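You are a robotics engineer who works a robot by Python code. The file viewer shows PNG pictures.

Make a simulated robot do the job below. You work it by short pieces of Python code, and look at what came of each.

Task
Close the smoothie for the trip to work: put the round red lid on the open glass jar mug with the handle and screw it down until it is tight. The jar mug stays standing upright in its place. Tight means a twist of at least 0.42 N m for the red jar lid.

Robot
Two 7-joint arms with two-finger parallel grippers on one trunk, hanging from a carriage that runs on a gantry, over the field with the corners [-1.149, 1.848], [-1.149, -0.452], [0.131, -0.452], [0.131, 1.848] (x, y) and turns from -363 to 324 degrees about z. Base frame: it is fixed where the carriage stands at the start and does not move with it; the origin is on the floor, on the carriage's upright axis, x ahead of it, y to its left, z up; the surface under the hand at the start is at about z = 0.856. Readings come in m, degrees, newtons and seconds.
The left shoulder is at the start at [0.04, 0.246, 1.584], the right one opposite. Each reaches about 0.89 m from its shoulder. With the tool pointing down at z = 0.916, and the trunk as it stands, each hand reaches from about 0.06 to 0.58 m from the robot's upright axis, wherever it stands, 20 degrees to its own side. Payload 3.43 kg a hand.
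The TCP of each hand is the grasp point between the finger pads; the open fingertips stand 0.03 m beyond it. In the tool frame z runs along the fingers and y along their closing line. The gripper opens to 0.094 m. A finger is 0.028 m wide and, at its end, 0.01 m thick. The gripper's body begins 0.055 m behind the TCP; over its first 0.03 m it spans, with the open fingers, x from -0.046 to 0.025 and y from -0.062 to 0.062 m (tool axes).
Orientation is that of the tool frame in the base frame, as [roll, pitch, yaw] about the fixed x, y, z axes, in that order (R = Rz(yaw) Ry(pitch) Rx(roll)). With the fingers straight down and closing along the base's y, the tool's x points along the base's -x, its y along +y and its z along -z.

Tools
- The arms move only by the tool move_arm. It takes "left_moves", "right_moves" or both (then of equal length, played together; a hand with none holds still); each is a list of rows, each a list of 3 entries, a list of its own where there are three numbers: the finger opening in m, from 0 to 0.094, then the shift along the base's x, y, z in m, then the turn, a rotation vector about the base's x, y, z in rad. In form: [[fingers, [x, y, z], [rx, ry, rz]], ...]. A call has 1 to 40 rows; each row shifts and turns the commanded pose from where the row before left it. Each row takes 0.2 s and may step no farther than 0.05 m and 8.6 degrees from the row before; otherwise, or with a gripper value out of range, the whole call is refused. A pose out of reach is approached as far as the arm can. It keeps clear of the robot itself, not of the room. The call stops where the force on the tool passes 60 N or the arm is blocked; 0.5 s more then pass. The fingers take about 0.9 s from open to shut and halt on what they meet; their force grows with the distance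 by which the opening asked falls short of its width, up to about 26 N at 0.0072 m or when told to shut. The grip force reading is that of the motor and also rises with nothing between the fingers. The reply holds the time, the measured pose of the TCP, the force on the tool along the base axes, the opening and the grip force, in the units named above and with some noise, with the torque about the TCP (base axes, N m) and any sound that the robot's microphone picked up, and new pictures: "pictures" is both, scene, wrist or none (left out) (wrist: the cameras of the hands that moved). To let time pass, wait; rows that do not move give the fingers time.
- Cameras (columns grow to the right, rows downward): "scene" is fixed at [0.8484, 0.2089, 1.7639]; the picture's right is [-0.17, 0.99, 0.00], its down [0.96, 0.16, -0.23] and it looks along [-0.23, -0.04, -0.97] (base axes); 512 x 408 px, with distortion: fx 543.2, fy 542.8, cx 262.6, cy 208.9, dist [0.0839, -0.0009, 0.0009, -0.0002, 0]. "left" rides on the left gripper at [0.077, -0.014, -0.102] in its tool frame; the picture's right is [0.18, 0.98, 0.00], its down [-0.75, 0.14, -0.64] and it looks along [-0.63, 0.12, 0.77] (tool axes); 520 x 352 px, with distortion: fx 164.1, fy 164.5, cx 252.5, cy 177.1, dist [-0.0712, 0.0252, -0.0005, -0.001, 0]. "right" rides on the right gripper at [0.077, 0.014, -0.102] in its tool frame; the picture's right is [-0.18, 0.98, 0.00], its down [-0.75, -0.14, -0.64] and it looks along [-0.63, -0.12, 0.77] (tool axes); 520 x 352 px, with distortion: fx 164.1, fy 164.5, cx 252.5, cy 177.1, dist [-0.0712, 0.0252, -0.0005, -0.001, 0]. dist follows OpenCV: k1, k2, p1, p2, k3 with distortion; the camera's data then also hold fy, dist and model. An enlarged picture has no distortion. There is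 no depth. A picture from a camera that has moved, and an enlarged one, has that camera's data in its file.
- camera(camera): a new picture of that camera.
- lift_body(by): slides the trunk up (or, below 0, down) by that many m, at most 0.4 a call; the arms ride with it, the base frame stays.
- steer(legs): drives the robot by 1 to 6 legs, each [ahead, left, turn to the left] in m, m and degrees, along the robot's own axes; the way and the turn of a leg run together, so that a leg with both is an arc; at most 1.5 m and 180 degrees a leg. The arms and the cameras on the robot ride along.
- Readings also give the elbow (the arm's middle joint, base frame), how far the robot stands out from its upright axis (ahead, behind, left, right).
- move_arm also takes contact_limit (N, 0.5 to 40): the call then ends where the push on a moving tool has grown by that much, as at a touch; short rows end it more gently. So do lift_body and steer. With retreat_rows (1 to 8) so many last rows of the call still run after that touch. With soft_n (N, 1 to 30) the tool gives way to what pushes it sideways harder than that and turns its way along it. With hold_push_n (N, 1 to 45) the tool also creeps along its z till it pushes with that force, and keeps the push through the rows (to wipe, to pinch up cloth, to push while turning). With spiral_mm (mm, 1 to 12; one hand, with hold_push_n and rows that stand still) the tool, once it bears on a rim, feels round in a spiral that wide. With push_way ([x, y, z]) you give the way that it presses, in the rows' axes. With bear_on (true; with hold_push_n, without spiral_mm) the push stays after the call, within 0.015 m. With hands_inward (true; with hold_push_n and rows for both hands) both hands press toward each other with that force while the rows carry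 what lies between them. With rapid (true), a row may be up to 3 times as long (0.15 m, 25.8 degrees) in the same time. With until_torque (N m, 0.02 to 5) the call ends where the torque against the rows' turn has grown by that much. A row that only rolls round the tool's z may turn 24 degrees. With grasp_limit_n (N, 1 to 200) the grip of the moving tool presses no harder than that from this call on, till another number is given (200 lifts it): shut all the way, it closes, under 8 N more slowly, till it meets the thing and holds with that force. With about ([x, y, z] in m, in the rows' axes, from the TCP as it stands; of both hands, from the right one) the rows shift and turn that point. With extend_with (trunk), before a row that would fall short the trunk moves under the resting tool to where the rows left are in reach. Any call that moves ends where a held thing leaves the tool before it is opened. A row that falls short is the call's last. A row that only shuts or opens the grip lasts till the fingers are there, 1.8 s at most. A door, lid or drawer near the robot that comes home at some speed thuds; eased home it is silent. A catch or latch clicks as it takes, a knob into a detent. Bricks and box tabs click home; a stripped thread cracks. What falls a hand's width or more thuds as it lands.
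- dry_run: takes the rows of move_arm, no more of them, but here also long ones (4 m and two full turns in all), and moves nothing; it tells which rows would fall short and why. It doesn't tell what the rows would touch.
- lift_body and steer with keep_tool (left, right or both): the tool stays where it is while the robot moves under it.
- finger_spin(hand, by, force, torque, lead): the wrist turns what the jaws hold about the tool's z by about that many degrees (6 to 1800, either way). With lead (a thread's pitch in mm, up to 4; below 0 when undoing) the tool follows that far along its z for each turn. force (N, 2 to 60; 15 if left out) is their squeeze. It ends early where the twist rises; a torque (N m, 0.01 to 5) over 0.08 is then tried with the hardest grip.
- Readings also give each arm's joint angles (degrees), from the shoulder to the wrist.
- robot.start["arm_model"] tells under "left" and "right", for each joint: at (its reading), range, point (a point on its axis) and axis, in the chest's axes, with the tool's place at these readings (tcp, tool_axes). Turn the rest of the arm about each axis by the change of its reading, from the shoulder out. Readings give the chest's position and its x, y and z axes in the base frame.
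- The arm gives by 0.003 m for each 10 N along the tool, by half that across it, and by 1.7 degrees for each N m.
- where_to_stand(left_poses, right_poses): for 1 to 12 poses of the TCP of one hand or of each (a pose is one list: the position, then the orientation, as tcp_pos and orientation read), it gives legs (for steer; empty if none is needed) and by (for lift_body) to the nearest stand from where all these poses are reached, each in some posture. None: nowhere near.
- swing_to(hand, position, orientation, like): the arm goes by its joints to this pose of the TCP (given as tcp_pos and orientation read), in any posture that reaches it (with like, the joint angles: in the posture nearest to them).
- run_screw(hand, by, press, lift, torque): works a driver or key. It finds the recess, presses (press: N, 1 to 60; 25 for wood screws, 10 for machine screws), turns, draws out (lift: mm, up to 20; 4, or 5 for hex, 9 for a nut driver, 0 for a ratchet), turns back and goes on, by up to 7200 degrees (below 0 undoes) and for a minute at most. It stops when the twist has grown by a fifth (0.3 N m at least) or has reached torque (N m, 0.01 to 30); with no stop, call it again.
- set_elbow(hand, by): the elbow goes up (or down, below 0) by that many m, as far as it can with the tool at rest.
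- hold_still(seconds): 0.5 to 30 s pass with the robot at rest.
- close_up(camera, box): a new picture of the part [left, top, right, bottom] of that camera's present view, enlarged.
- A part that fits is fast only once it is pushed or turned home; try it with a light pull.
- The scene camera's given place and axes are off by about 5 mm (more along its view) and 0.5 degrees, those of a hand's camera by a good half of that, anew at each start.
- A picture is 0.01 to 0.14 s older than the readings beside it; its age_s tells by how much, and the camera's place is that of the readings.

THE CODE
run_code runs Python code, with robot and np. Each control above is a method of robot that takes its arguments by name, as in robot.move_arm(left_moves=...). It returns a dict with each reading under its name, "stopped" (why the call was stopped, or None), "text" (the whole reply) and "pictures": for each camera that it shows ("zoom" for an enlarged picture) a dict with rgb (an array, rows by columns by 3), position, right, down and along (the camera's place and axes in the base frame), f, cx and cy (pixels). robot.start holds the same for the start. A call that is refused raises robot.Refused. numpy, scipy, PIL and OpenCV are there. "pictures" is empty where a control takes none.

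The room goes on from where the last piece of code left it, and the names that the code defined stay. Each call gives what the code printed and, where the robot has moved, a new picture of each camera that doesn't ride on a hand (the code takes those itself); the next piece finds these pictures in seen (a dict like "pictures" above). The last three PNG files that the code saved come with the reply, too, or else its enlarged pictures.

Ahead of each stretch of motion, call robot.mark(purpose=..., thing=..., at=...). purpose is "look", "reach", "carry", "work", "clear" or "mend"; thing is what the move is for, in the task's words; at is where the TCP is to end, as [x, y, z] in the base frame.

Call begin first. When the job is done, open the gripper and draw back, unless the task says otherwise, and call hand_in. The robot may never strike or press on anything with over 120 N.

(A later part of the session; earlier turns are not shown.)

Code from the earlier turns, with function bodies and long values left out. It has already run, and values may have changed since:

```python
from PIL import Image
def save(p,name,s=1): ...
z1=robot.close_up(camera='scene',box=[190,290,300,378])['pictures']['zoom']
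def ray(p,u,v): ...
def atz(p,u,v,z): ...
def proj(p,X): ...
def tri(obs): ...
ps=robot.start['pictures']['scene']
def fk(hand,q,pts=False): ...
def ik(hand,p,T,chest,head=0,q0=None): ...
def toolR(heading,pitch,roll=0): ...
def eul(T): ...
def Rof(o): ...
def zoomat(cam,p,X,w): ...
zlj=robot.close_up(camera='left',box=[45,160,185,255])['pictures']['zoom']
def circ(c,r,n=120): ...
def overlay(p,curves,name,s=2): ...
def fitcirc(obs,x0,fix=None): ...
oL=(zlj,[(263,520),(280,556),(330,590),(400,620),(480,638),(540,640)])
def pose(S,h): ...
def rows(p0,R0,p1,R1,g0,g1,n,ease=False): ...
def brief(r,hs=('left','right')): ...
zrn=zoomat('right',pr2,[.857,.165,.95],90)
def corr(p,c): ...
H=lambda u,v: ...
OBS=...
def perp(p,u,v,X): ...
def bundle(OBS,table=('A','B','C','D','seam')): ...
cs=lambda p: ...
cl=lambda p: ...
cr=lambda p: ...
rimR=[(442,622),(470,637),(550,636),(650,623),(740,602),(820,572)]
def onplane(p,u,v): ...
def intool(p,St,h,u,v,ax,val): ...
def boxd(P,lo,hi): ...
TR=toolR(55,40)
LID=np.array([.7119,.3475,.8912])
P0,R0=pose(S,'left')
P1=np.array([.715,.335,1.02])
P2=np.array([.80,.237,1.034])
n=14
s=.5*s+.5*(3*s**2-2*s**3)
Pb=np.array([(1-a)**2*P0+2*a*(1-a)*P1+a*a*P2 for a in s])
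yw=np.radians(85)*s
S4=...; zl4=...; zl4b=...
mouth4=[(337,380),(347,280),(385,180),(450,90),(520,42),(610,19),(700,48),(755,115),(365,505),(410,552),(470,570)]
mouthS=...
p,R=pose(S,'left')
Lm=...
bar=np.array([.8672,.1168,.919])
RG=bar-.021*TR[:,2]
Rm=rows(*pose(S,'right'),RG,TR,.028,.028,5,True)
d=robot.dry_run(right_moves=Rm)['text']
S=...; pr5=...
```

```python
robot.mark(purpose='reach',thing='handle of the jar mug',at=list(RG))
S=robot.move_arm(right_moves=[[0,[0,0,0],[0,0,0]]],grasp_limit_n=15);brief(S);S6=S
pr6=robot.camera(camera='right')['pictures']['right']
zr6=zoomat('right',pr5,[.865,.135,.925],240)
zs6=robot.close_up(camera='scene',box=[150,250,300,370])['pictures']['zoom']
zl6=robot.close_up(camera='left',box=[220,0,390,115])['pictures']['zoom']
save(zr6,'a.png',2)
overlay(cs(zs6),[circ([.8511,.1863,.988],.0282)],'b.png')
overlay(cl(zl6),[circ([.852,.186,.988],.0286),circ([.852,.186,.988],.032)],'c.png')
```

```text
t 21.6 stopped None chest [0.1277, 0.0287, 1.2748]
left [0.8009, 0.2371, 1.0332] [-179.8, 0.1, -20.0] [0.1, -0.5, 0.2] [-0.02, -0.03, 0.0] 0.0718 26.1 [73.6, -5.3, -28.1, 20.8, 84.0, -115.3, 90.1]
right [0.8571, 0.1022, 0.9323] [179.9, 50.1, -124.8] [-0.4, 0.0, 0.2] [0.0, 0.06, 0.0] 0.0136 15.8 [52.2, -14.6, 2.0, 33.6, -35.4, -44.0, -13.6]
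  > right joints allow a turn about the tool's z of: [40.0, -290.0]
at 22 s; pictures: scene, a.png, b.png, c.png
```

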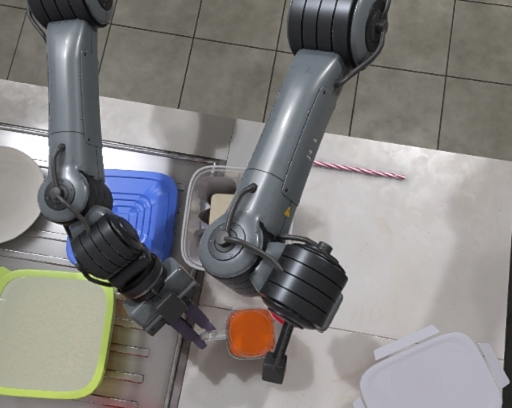

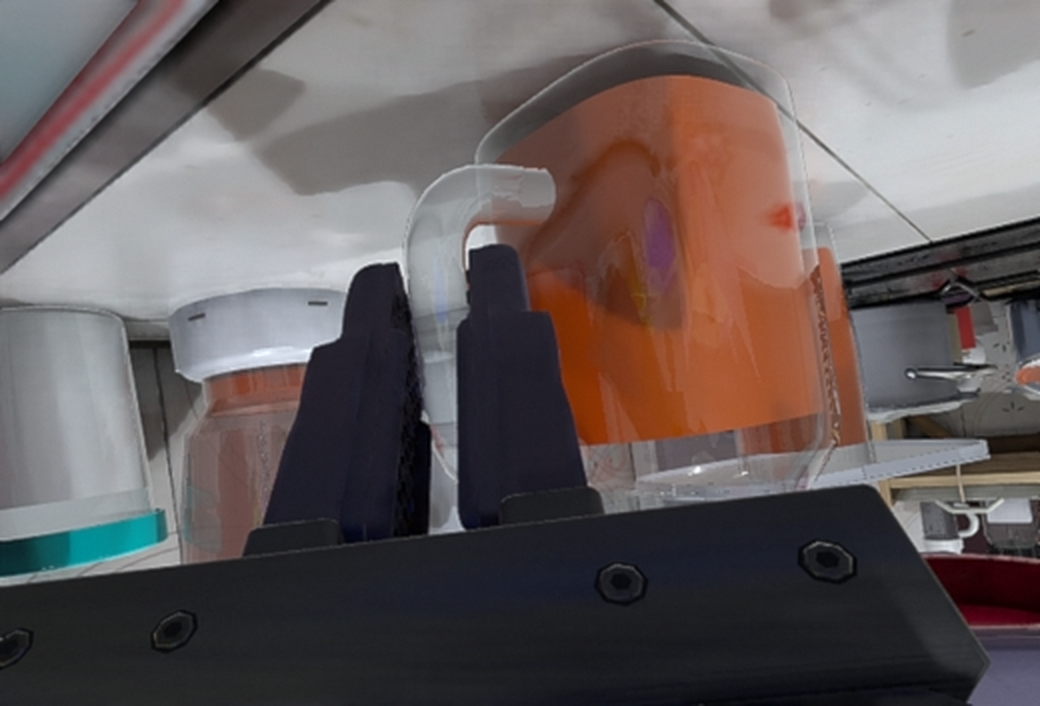

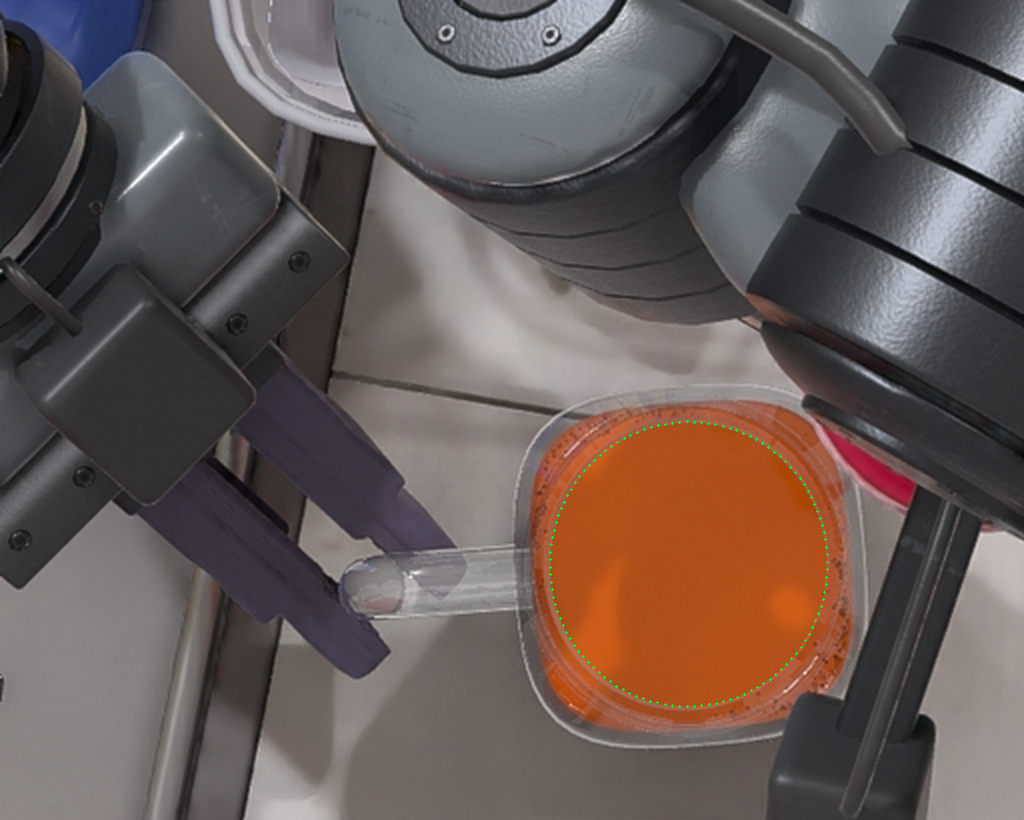

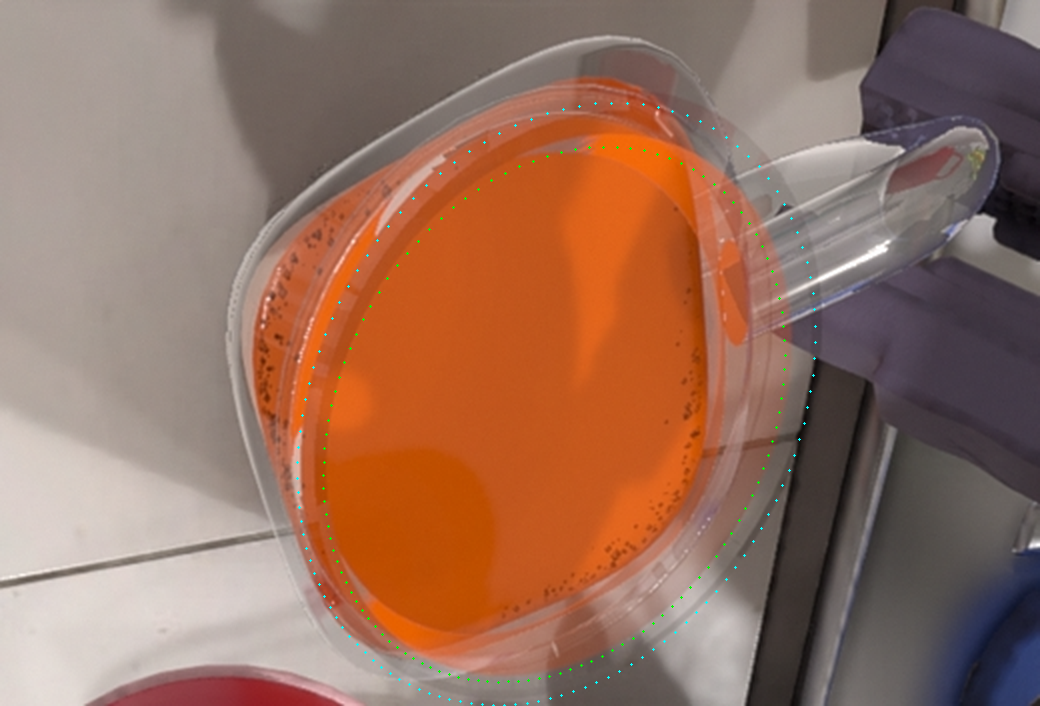

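```python
JC=np.array([.8528,.1862])
Lm=rows(*pose(S,'left'),[*JC,1.026],toolR(160,90),0,0,9,True)
d=robot.dry_run(left_moves=Lm)['text'];print(d)
print(robot.dry_run(left_moves=Lm+[[0,[0,0,-.005],[0,0,0]]]*4+[[0,[0,0,0],[0,0,-.3]]]*18)['text'])
if 'every row' in d:
    robot.mark(purpose='carry',thing='round red lid',at=[*JC,1.008])
    S=robot.move_arm(left_moves=Lm,pictures='wrist');brief(S);S7=S
    pl7=S['pictures']['left']
    zl7=zoomat('left',pl7,[*JC,.985],200)
    pr7=robot.camera(camera='right')['pictures']['right']
    overlay(cl(zl7),[circ([*JC,.988],.032),circ([*JC,.972],.034)],'a.png');save(pr7,'b.png',2)
```

```text
every row is in reach
every row is in reach
t 23.8 stopped None chest [0.1279, 0.0296, 1.2727]
left [0.8531, 0.1861, 1.027] [179.8, 0.2, -20.0] [0.8, -0.4, -0.5] [0.0, 0.0, -0.01] 0.0718 25.7 [78.0, -10.1, -3.3, 14.0, 28.5, -92.7, 142.0]
right [0.8571, 0.1022, 0.9323] [179.9, 50.1, -124.8] [-0.3, -0.2, 1.1] [0.06, 0.02, 0.02] 0.0135 15.3 [52.1, -14.6, 2.0, 34.0, -35.5, -44.3, -13.5]
  > left joints allow a turn about the tool's z of: [360.0, -30.0]
at 24 s; pictures: scene, a.png, b.png
```

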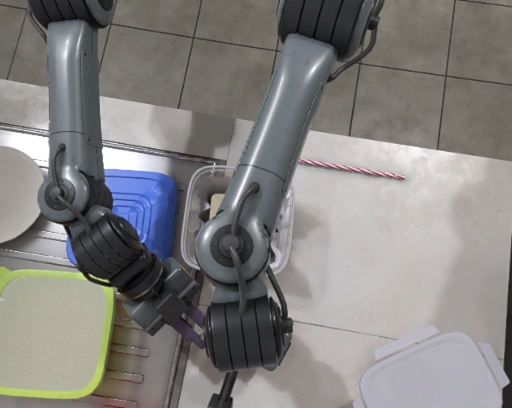

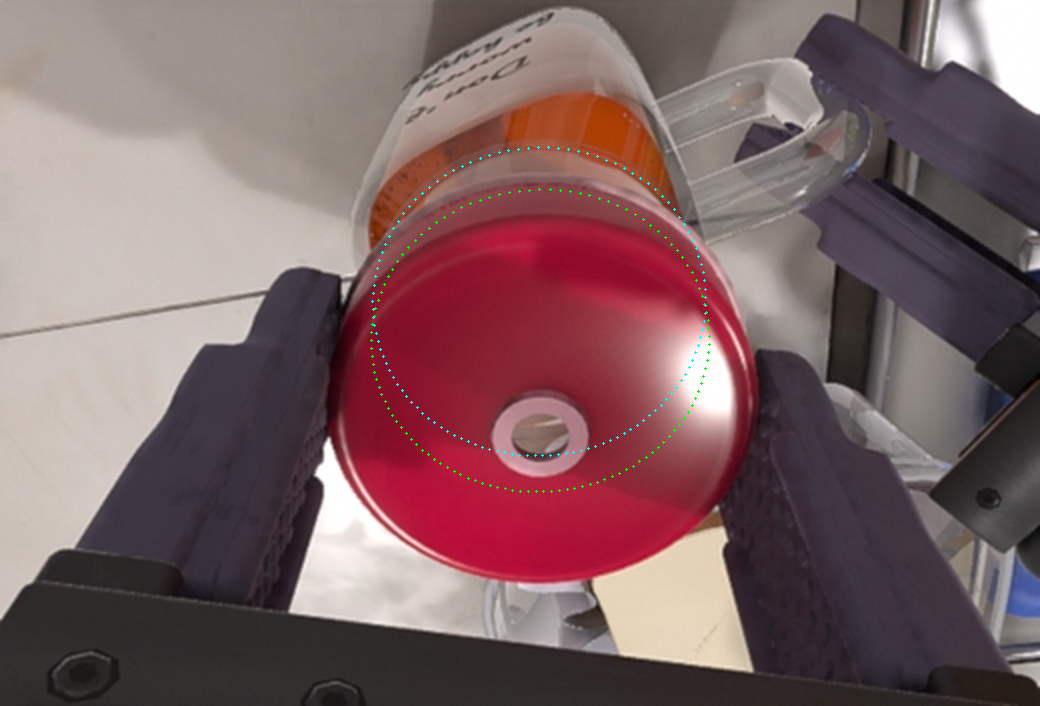

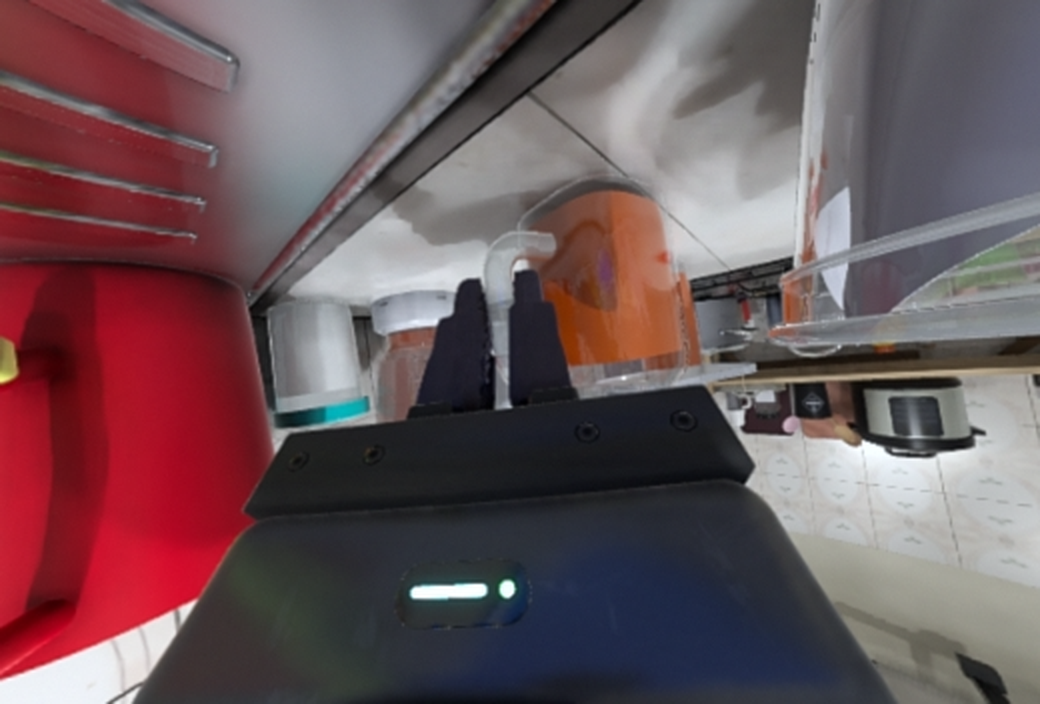

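```python
robot.mark(purpose='carry',thing='round red lid',at=[*JC,1.008])
S=robot.move_arm(left_moves=[[0,[0,0,-.003],[0,0,0]]]*2+[[0,[0,0,-.002],[0,0,0]]]*9,contact_limit=4,pictures='wrist');brief(S);S8=S
pl8=S['pictures']['left']
zl8=zoomat('left',pl7,[*JC,.985],200)
save(zl7,'a.png',2);save(zl8,'b.png',2)
```

```text
t 26.5 stopped stopped in row 11 (left hand): the force on the tool changed by as much as was asked; the commanded pose now lies on the row's line, as far along as the tool got chest [0.1279, 0.0297, 1.273]
left [0.8542, 0.187, 1.0063] [179.9, 0.2, -19.9] [-2.0, 0.0, 0.4] [0.09, -0.05, -0.03] 0.0718 26.5 [75.3, -9.6, -3.2, 15.8, 23.8, -91.7, 146.3]
right [0.8571, 0.1022, 0.9324] [179.7, 50.1, -124.8] [0.6, -0.1, 0.3] [0.02, -0.07, 0.02] 0.0135 14.9 [52.1, -14.6, 2.1, 33.9, -35.5, -44.1, -13.5]
  > left joints allow a turn about the tool's z of: [360.0, -30.0]
  > stopped in row 11 (left hand): the force on the tool changed by as much as was asked; the commanded pose now lies on the row's line, as far along as the tool got
at 27 s; pictures: scene, a.png, b.png
```

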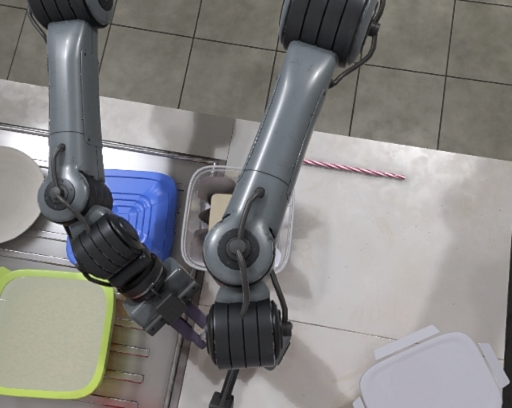

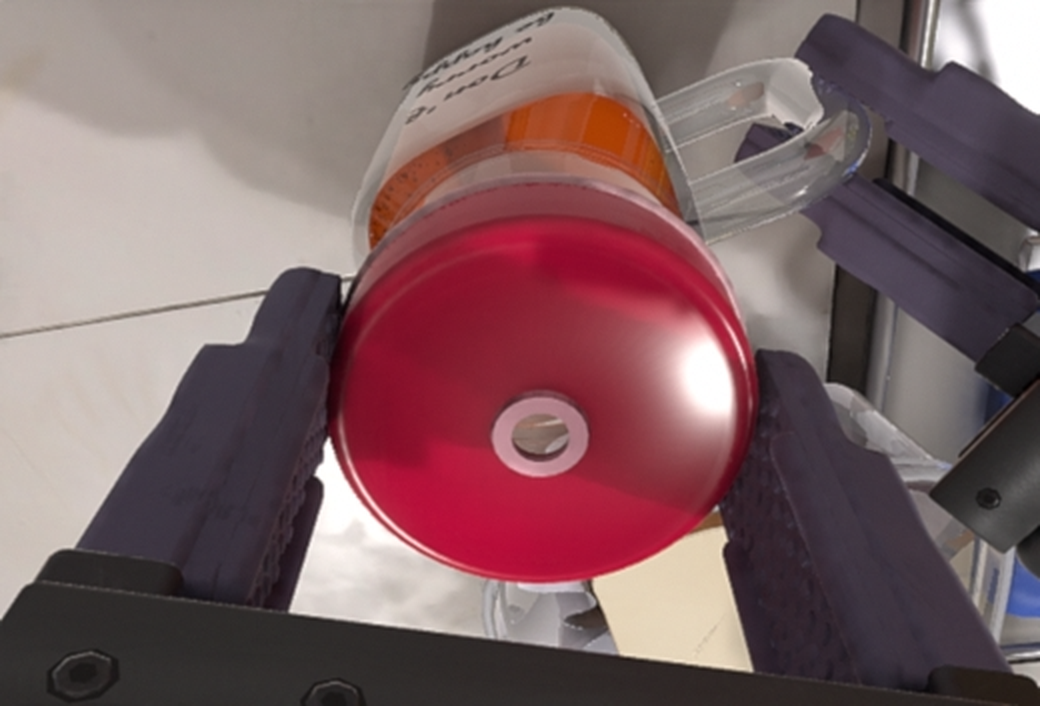

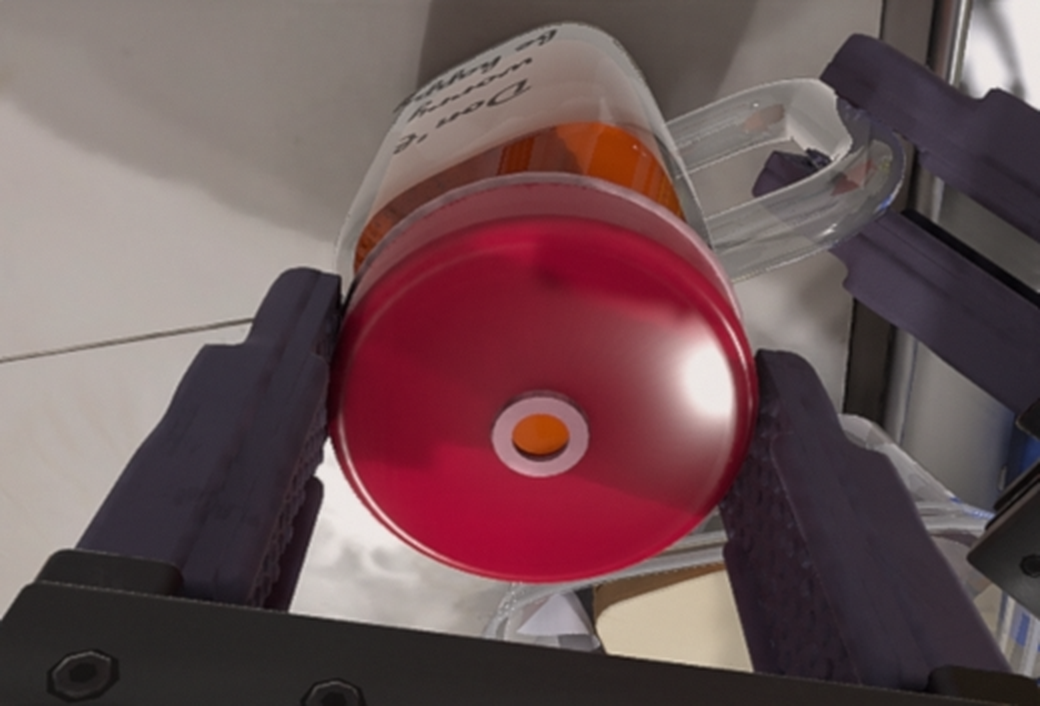

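```python
robot.mark(purpose='work',thing='round red lid',at=[*JC,1.003])
Lm=[[0,[-.0004,-.0002,0],[0,0,-np.radians(8.4)]]]*2+[[0,[0,0,0],[0,0,-np.radians(8.4)]]]*26+[[0,[0,0,0],[0,0,-np.radians(6)]]]*12
S=robot.move_arm(left_moves=Lm,hold_push_n=6,until_torque=0.25,pictures='wrist');brief(S);S9=S
pl9=S['pictures']['left']
zl9=zoomat('left',pl7,[*JC,.985],200)
zr9=zoomat('right',pr5,[.865,.135,.925],240)
save(pl9,'a.png',2);save(zl9,'b.png',2);save(zr9,'c.png',2)
```

```text
t 31.2 stopped stopped in row 21 (left hand): the torque grew by the amount asked; the commanded pose is now the measured one chest [0.128, 0.0297, 1.2729]
left [0.8523, 0.1861, 1.0044] [-179.8, 0.0, 177.5] [-3.4, -0.1, 0.3] [-0.07, 0.04, -0.35] 0.0718 26.1 [77.2, -4.2, -1.1, 12.3, -28.5, -89.5, 30.3]
right [0.8572, 0.1022, 0.9323] [180.0, 50.1, -124.7] [4.6, -0.4, 1.2] [-0.03, -0.01, 0.06] 0.0136 15.5 [52.2, -14.6, 2.0, 33.8, -35.5, -44.2, -13.6]
  > left joints allow a turn about the tool's z of: [200.0, -190.0]
  > stopped in row 21 (left hand): the torque grew by the amount asked; the commanded pose is now the measured one
at 31 s; pictures: scene, a.png, b.png, c.png
```

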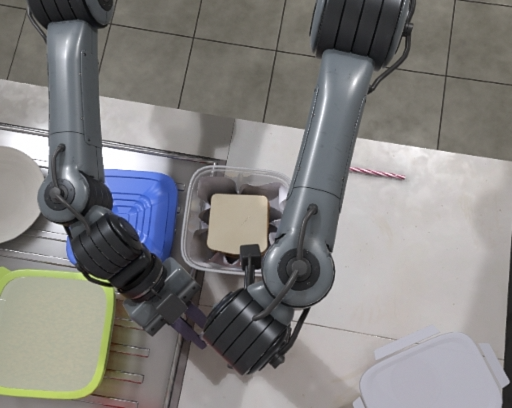

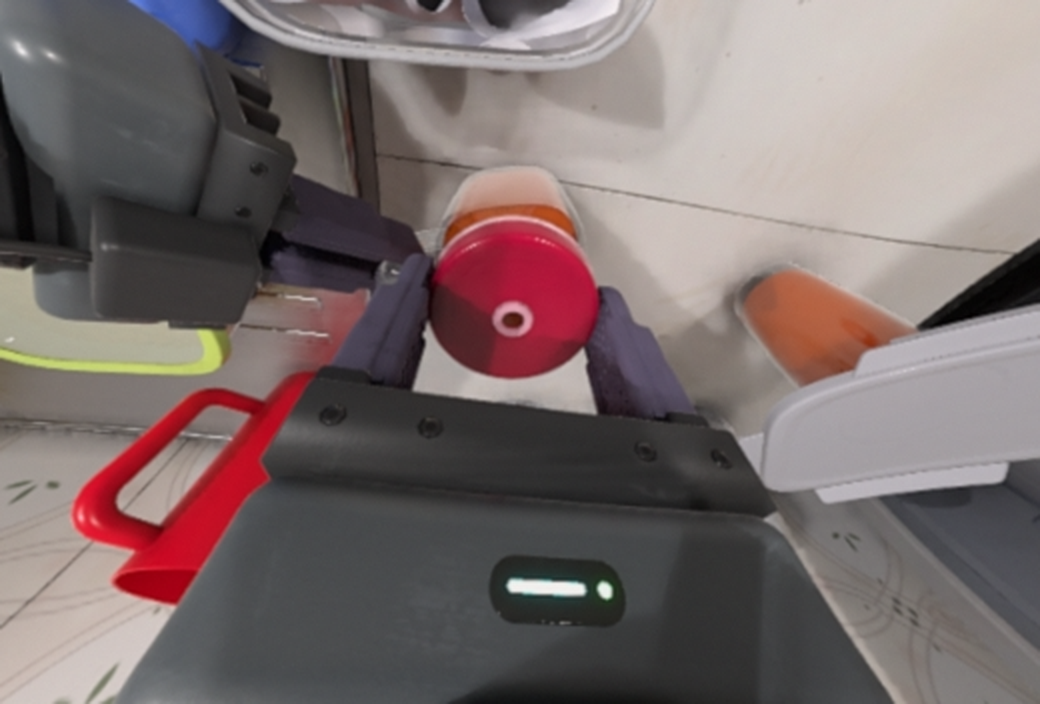

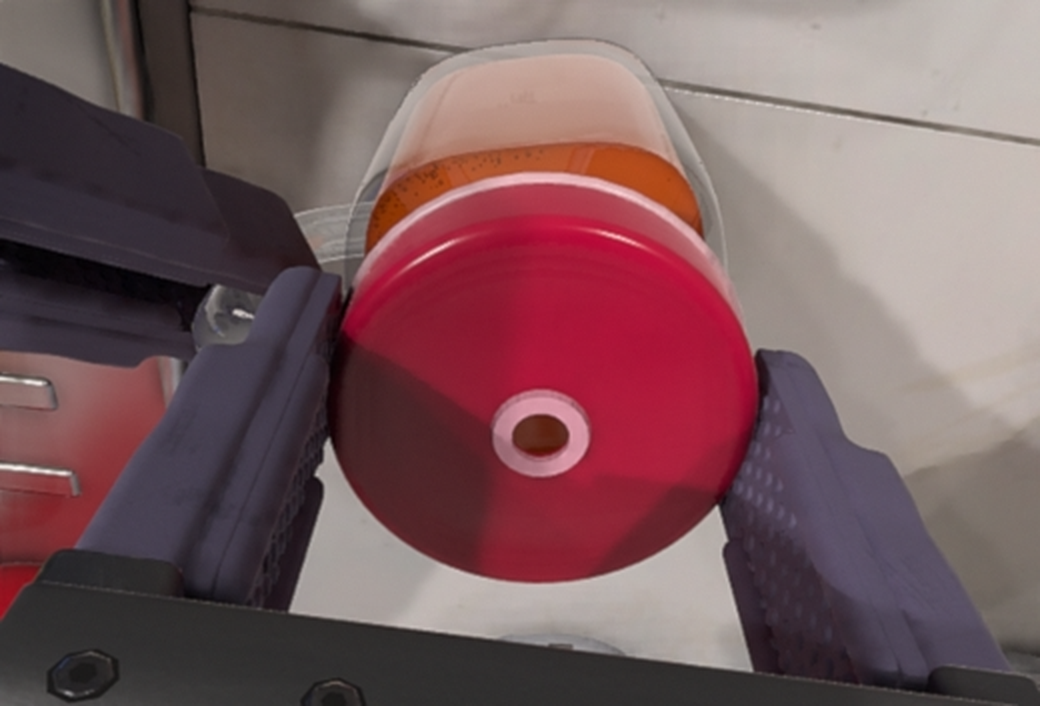

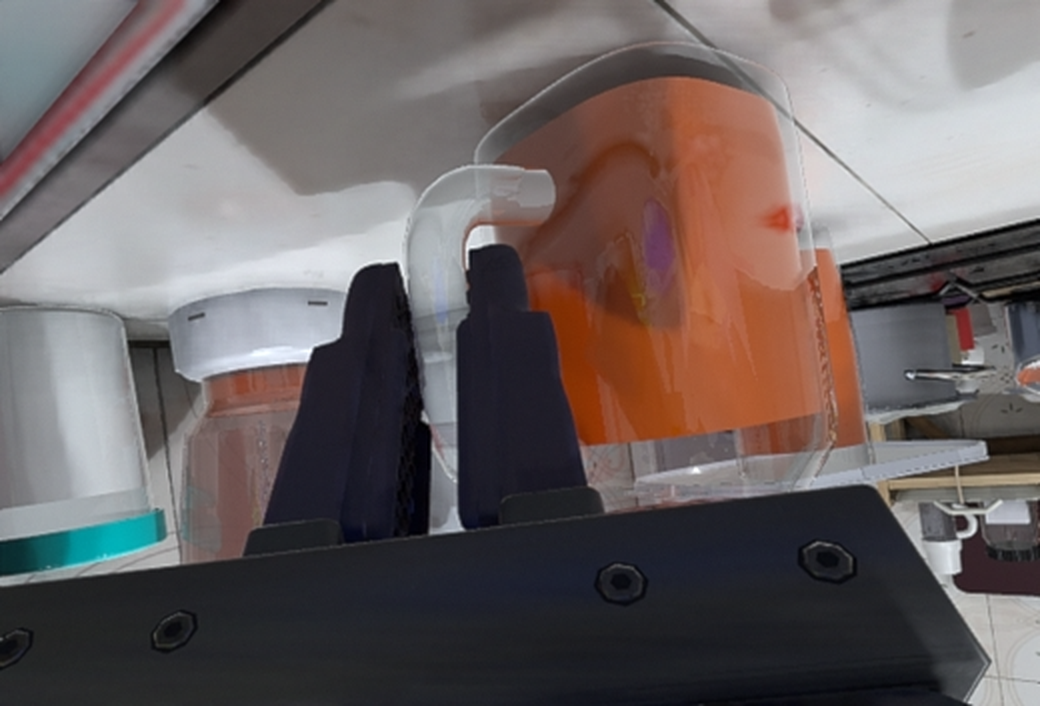

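```python
robot.mark(purpose='work',thing='round red lid',at=[*JC,1.004])
S=robot.move_arm(left_moves=[[0,[0,0,-.00002],[0,0,-np.radians(1.5)]]]*3,until_torque=1.1);brief(S)
```

```text
t 32.0 stopped None chest [0.1279, 0.0295, 1.2728]
left [0.8532, 0.185, 1.0052] [179.9, 0.1, 174.8] [3.0, 1.9, -1.2] [0.0, 0.04, 0.41] 0.0718 25.8 [75.4, -4.5, -0.7, 15.9, -26.4, -91.3, 25.7]
right [0.8566, 0.1019, 0.933] [179.8, 50.1, -124.9] [-3.6, -1.7, -0.4] [-0.03, -0.08, -0.04] 0.0136 16.1 [51.5, -14.6, 1.9, 35.0, -35.8, -44.6, -13.1]
  > left joints allow a turn about the tool's z of: [200.0, -190.0]
at 32 s; pictures: scene
```

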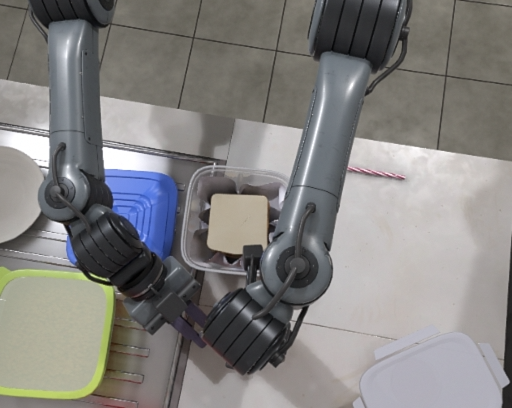

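```python
S=robot.move_arm(left_moves=[[0,[0,0,-.0002],[0,0,-np.radians(1.1)]]]*2,until_torque=0.4);brief(S)
```

```text
t 32.7 stopped None chest [0.1279, 0.0295, 1.2729]
left [0.8536, 0.1853, 1.0051] [179.9, 0.1, 173.0] [3.4, 0.8, 0.1] [-0.05, 0.07, 0.49] 0.0718 26.0 [75.8, -4.5, -0.8, 15.1, -25.9, -90.8, 23.4]
right [0.8564, 0.1019, 0.9331] [179.9, 50.0, -124.9] [-4.2, -2.0, 1.5] [-0.05, 0.01, -0.08] 0.0136 15.8 [51.5, -14.6, 1.8, 35.1, -35.8, -44.7, -13.1]
  > left joints allow a turn about the tool's z of: [190.0, -190.0]
at 33 s; pictures: scene
```

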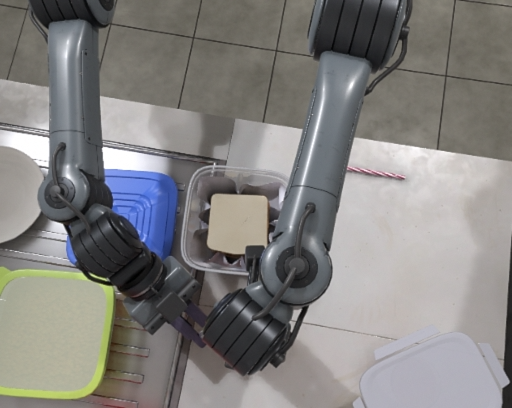

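```python
S=robot.move_arm(left_moves=[[0,[0,0,-.00005],[0,0,-np.radians(1.75)]]]*4,until_torque=0.35,pictures='wrist');brief(S);S10=S
zl10=zoomat('left',pl7,[*JC,.985],200)
save(zl10,'a.png',2)
```

```text
t 33.7 stopped None chest [0.1284, 0.0289, 1.274]
left [0.8537, 0.1853, 1.005] [-180.0, 0.1, 166.1] [6.5, -0.4, 0.0] [0.09, -0.06, 0.65] 0.0718 25.8 [75.0, -4.5, -0.5, 16.4, -25.6, -91.4, 16.3]
right [0.8551, 0.1009, 0.9322] [179.9, 49.9, -124.6] [-8.0, -2.7, 3.4] [-0.11, -0.03, 0.0] 0.0136 14.8 [51.4, -14.6, 1.8, 35.1, -36.0, -44.8, -13.1]
  > left joints allow a turn about the tool's z of: [190.0, -200.0]
at 34 s; pictures: scene, a.png
```

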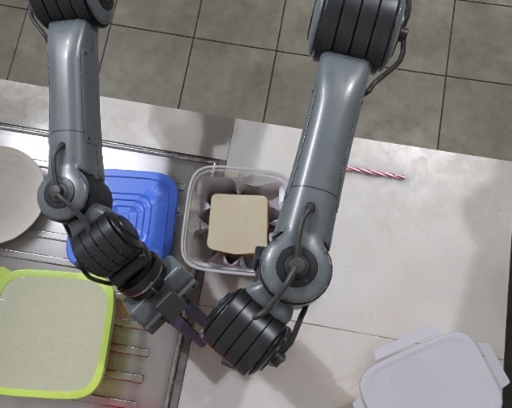

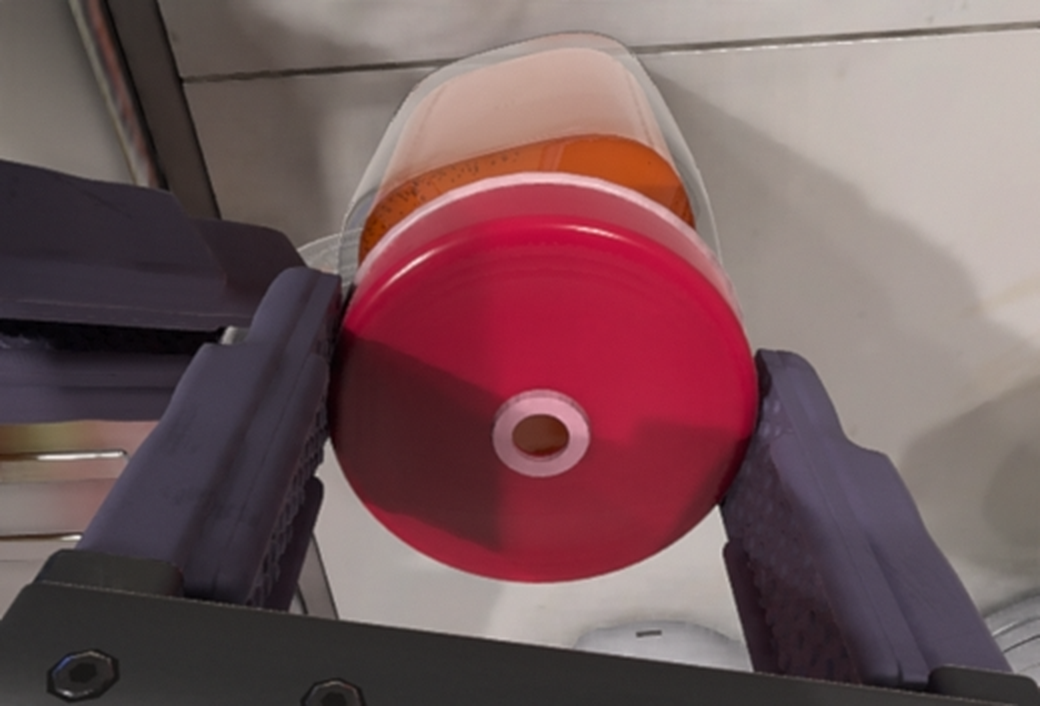

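```python
p,R=pose(S,'left');q,Q=pose(S,'right')
pu=p+[-.002,.001,.036];pe=np.array([.755,.275,1.11])
Lm=rows(p,R,pu,R,.088,.088,4)+rows(pu,R,pe,toolR(-10,65),.088,.094,9,True)
qm=q-.04*TR[:,2];qe=np.array([.785,.012,1.025])
Rm=[[.028,[0,0,0],[0,0,0]]]*5+rows(q,Q,qm,Q,.028,.028,3)+rows(qm,Q,qe,toolR(52,40),.028,.028,5)
for i,g in zip((-3,-2,-1),(.05,.072,.094)): Rm[i][0]=g
d=robot.dry_run(left_moves=Lm,right_moves=Rm)['text'];print(d)
if 'every row' in d:
    robot.mark(purpose='clear',thing='round red lid and jar mug',at=list(pe))
    S=robot.move_arm(left_moves=[[.088,[0,0,0],[0,0,0]]]);brief(S)
    assert S['left_grip_width']>.084
    S=robot.move_arm(left_moves=Lm,right_moves=Rm,pictures='wrist');brief(S)
    prE=S['pictures']['right'];plE=S['pictures']['left']
    zrE=zoomat('right',prE,[.855,.175,.955],130)
    zlE=zoomat('left',plE,[.853,.186,.95],150)
    zsE=robot.close_up(camera='scene',box=[190,290,300,378])['pictures']['zoom']
    save(zrE,'a.png',2);save(zlE,'b.png',2);save(zsE,'c.png',2)
```

```text
left hand would fall short: row 8, 9, 10, 11, 12, 13 (row 8: the arm would meet the robot's body; short by 0.019 m and 3.0 degrees; another posture of the arm reaches the last pose; with extend_with the robot looks for a place from which the rows are in reach)
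at 34 s; pictures: scene
```

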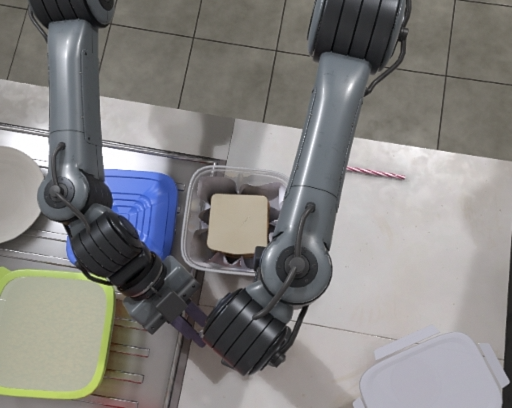

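```python
ok=False
for pe,hd,pt in (([.765,.27,1.11],-10,45),([.78,.27,1.11],-10,45),([.78,.27,1.12],-10,35),([.80,.26,1.13],-10,40)):
    Lm=rows(p,R,pu,R,.088,.088,4)+rows(pu,R,pe,toolR(hd,pt),.088,.088,9)
    d=robot.dry_run(left_moves=Lm,right_moves=Rm)['text'];print(pe,pt,d)
    if 'every row' in d: ok=True;break
if ok:
    robot.mark(purpose='clear',thing='round red lid and jar mug',at=list(pe))
    S=robot.move_arm(left_moves=[[.088,[0,0,0],[0,0,0]]]);brief(S)
    assert S['left_grip_width']>.084
    S=robot.move_arm(left_moves=Lm,right_moves=Rm,pictures='wrist');brief(S)
    prE=S['pictures']['right'];plE=S['pictures']['left']
    zrE=zoomat('right',prE,[.855,.175,.955],130)
    zlE=zoomat('left',plE,[.853,.186,.95],150)
    zsE=robot.close_up(camera='scene',box=[190,290,300,378])['pictures']['zoom']
    save(zrE,'a.png',2);save(zlE,'b.png',2);save(zsE,'c.png',2)
```

```text
[0.765, 0.27, 1.11] 45 left hand would fall short: row 8, 9, 10, 11, 12, 13 (row 8: the arm would meet the robot's body; short by 0.008 m and 3.0 degrees; another posture of the arm reaches the last pose; with extend_with the robot looks for a place from which the rows are in reach)
[0.78, 0.27, 1.11] 45 every row is in reach
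t 35.4 stopped None chest [0.1279, 0.029, 1.2739]
left [0.8534, 0.1851, 1.0047] [-179.8, 0.1, 166.6] [-0.1, 0.6, 0.3] [-0.02, 0.01, 0.01] 0.0881 0.0 [75.2, -4.6, -0.6, 16.0, -24.9, -91.3, 16.1]
right [0.8556, 0.1012, 0.9321] [179.9, 50.0, -124.6] [-1.7, -0.6, 2.3] [-0.04, 0.04, 0.12] 0.0136 15.1 [51.9, -14.6, 2.0, 34.3, -35.9, -44.5, -13.4]
  > left joints allow a turn about the tool's z of: [190.0, -200.0]
t 38.4 stopped None chest [0.1282, 0.0291, 1.2744]
left [0.7795, 0.2709, 1.1088] [178.8, 44.8, 168.4] [0.3, 0.3, 0.0] [0.0, 0.0, -0.02] 0.0881 0.0 [41.4, -14.3, 28.2, 98.3, -65.8, -95.5, 28.5]
right [0.7871, 0.0143, 1.0261] [-179.8, 50.3, -128.0] [0.1, 0.1, 0.3] [-0.01, 0.0, 0.05] 0.0939 0.0 [39.5, -12.0, 8.9, 75.0, -72.0, -64.1, 21.9]
  > left joints allow a turn about the tool's z of: [210.0, -250.0]
  > right joints allow a turn about the tool's z of: [30.0, -290.0]
at 38 s; pictures: scene, a.png, b.png, c.png
```

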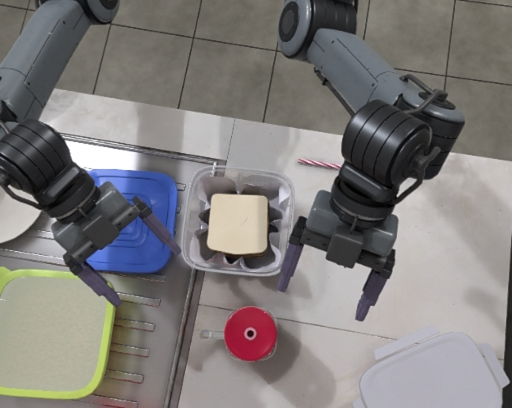

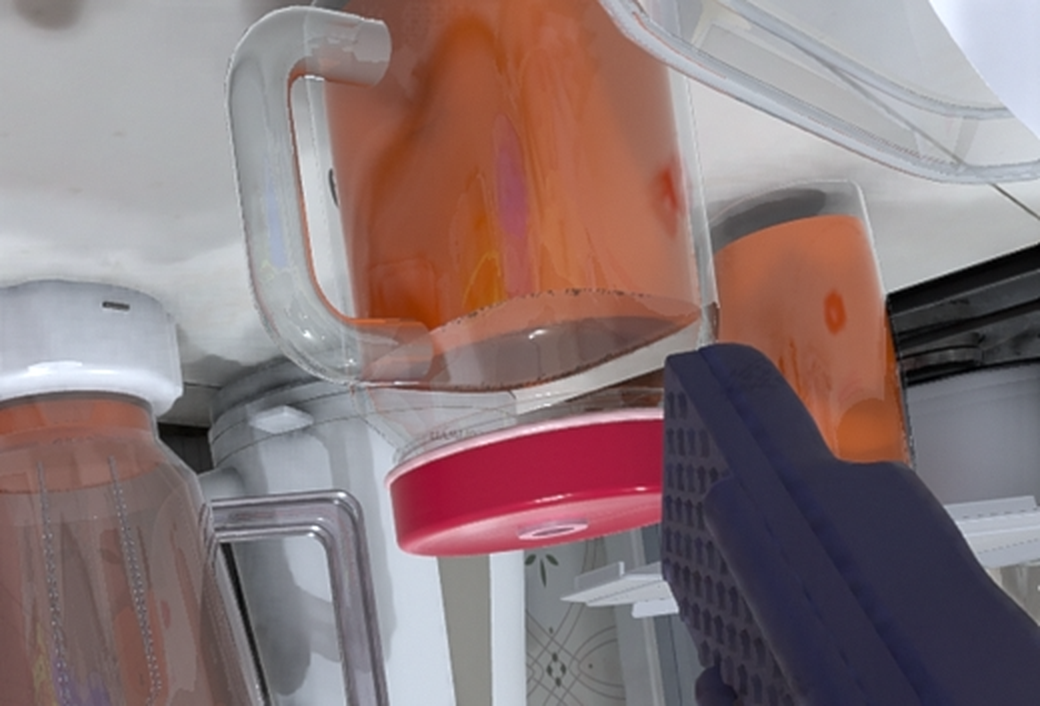

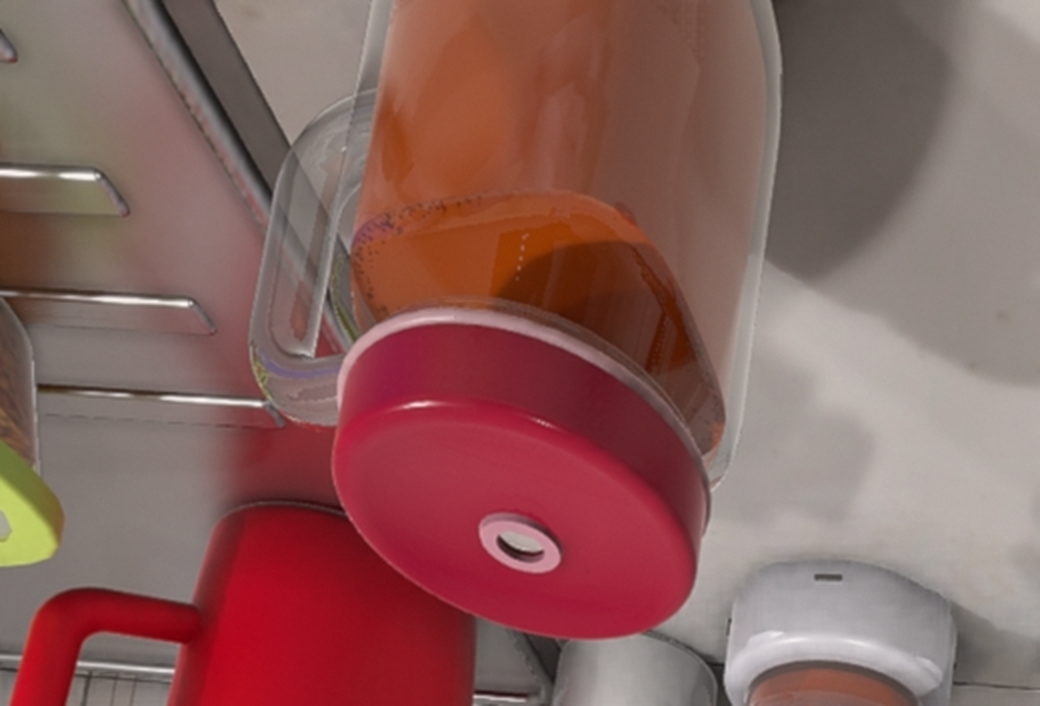

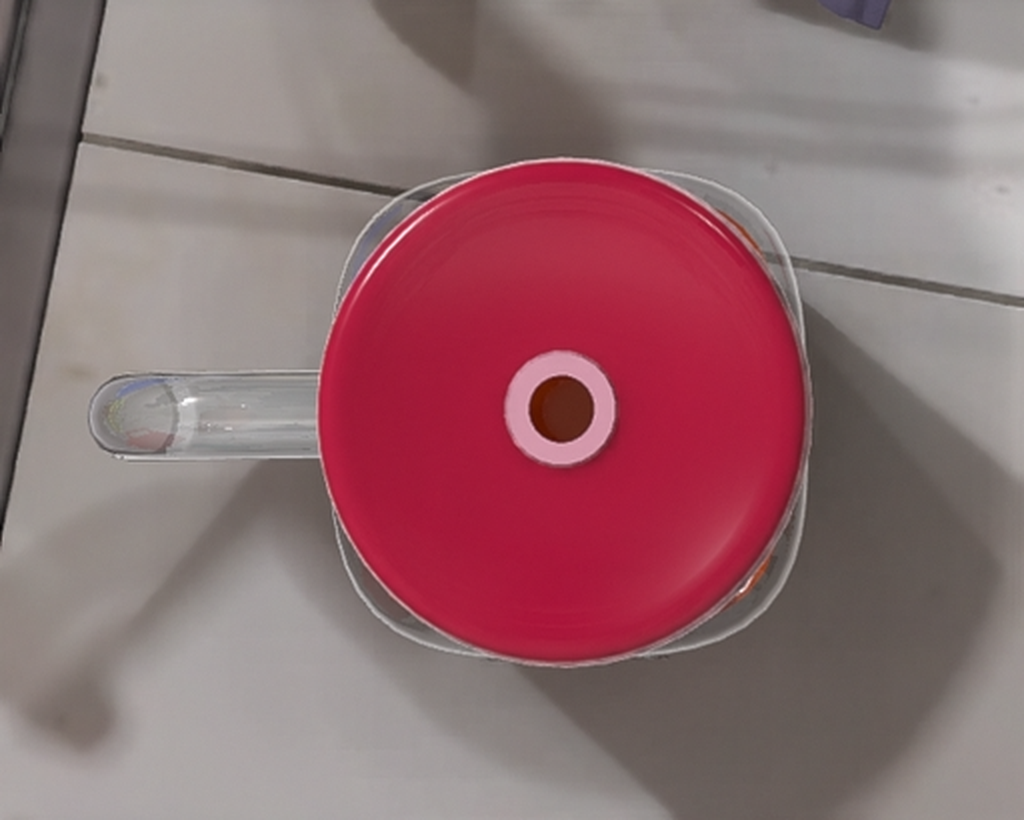

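```python
X=tri([(cs(zsE),*H(561,409)),(cl(zlE),*H(520,544)),(cr(zrE),*H(553,531))]);print(X)
c=list(X[0][:2]);z=X[0][2]
cur=[circ(c+[z-.003],.0358),circ(c+[z-.0173],.037)]
overlay(cr(zrE),cur,'a.png');overlay(cl(zlE),cur,'b.png')
now=robot.camera(camera='scene')['pictures']['scene']
Image.fromarray((now['rgb']//2+ps['rgb']//2).astype(np.uint8)).resize((1024,816),Image.LANCZOS).save('c.png')
```

```text
(array([0.8544, 0.1862, 0.9928]), [0.0014, 0.0011, 0.0009])
at 38 s; pictures: a.png, b.png, c.png
```

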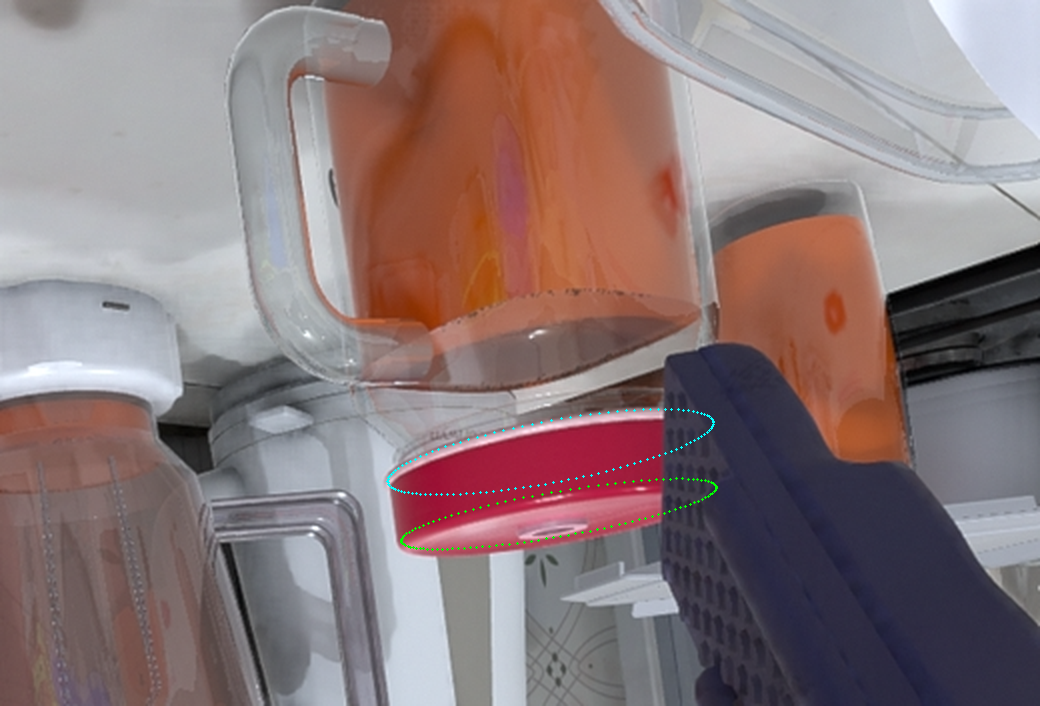

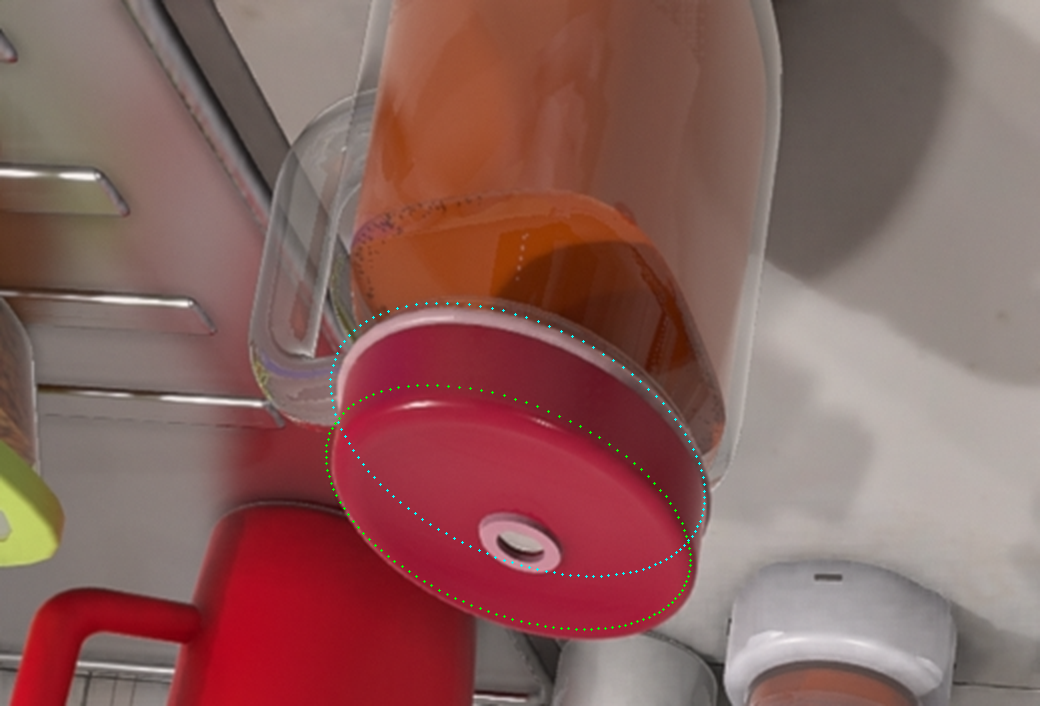

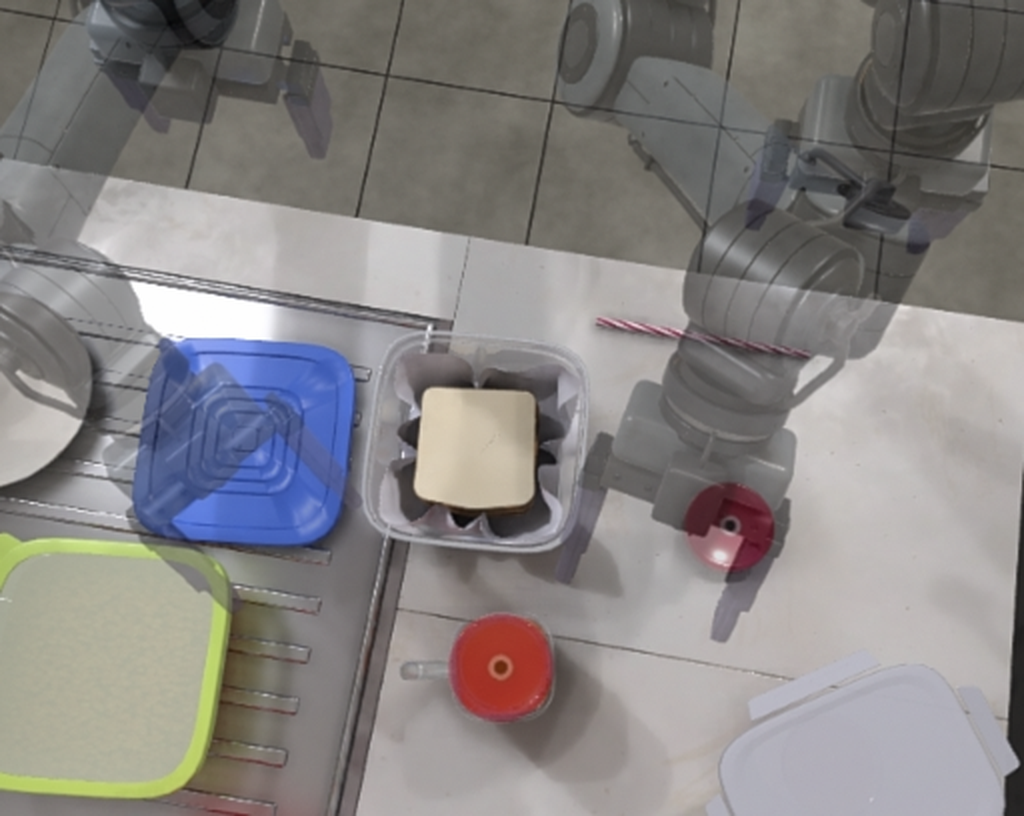

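Request:
hand_in()

```text
Handed in.
```

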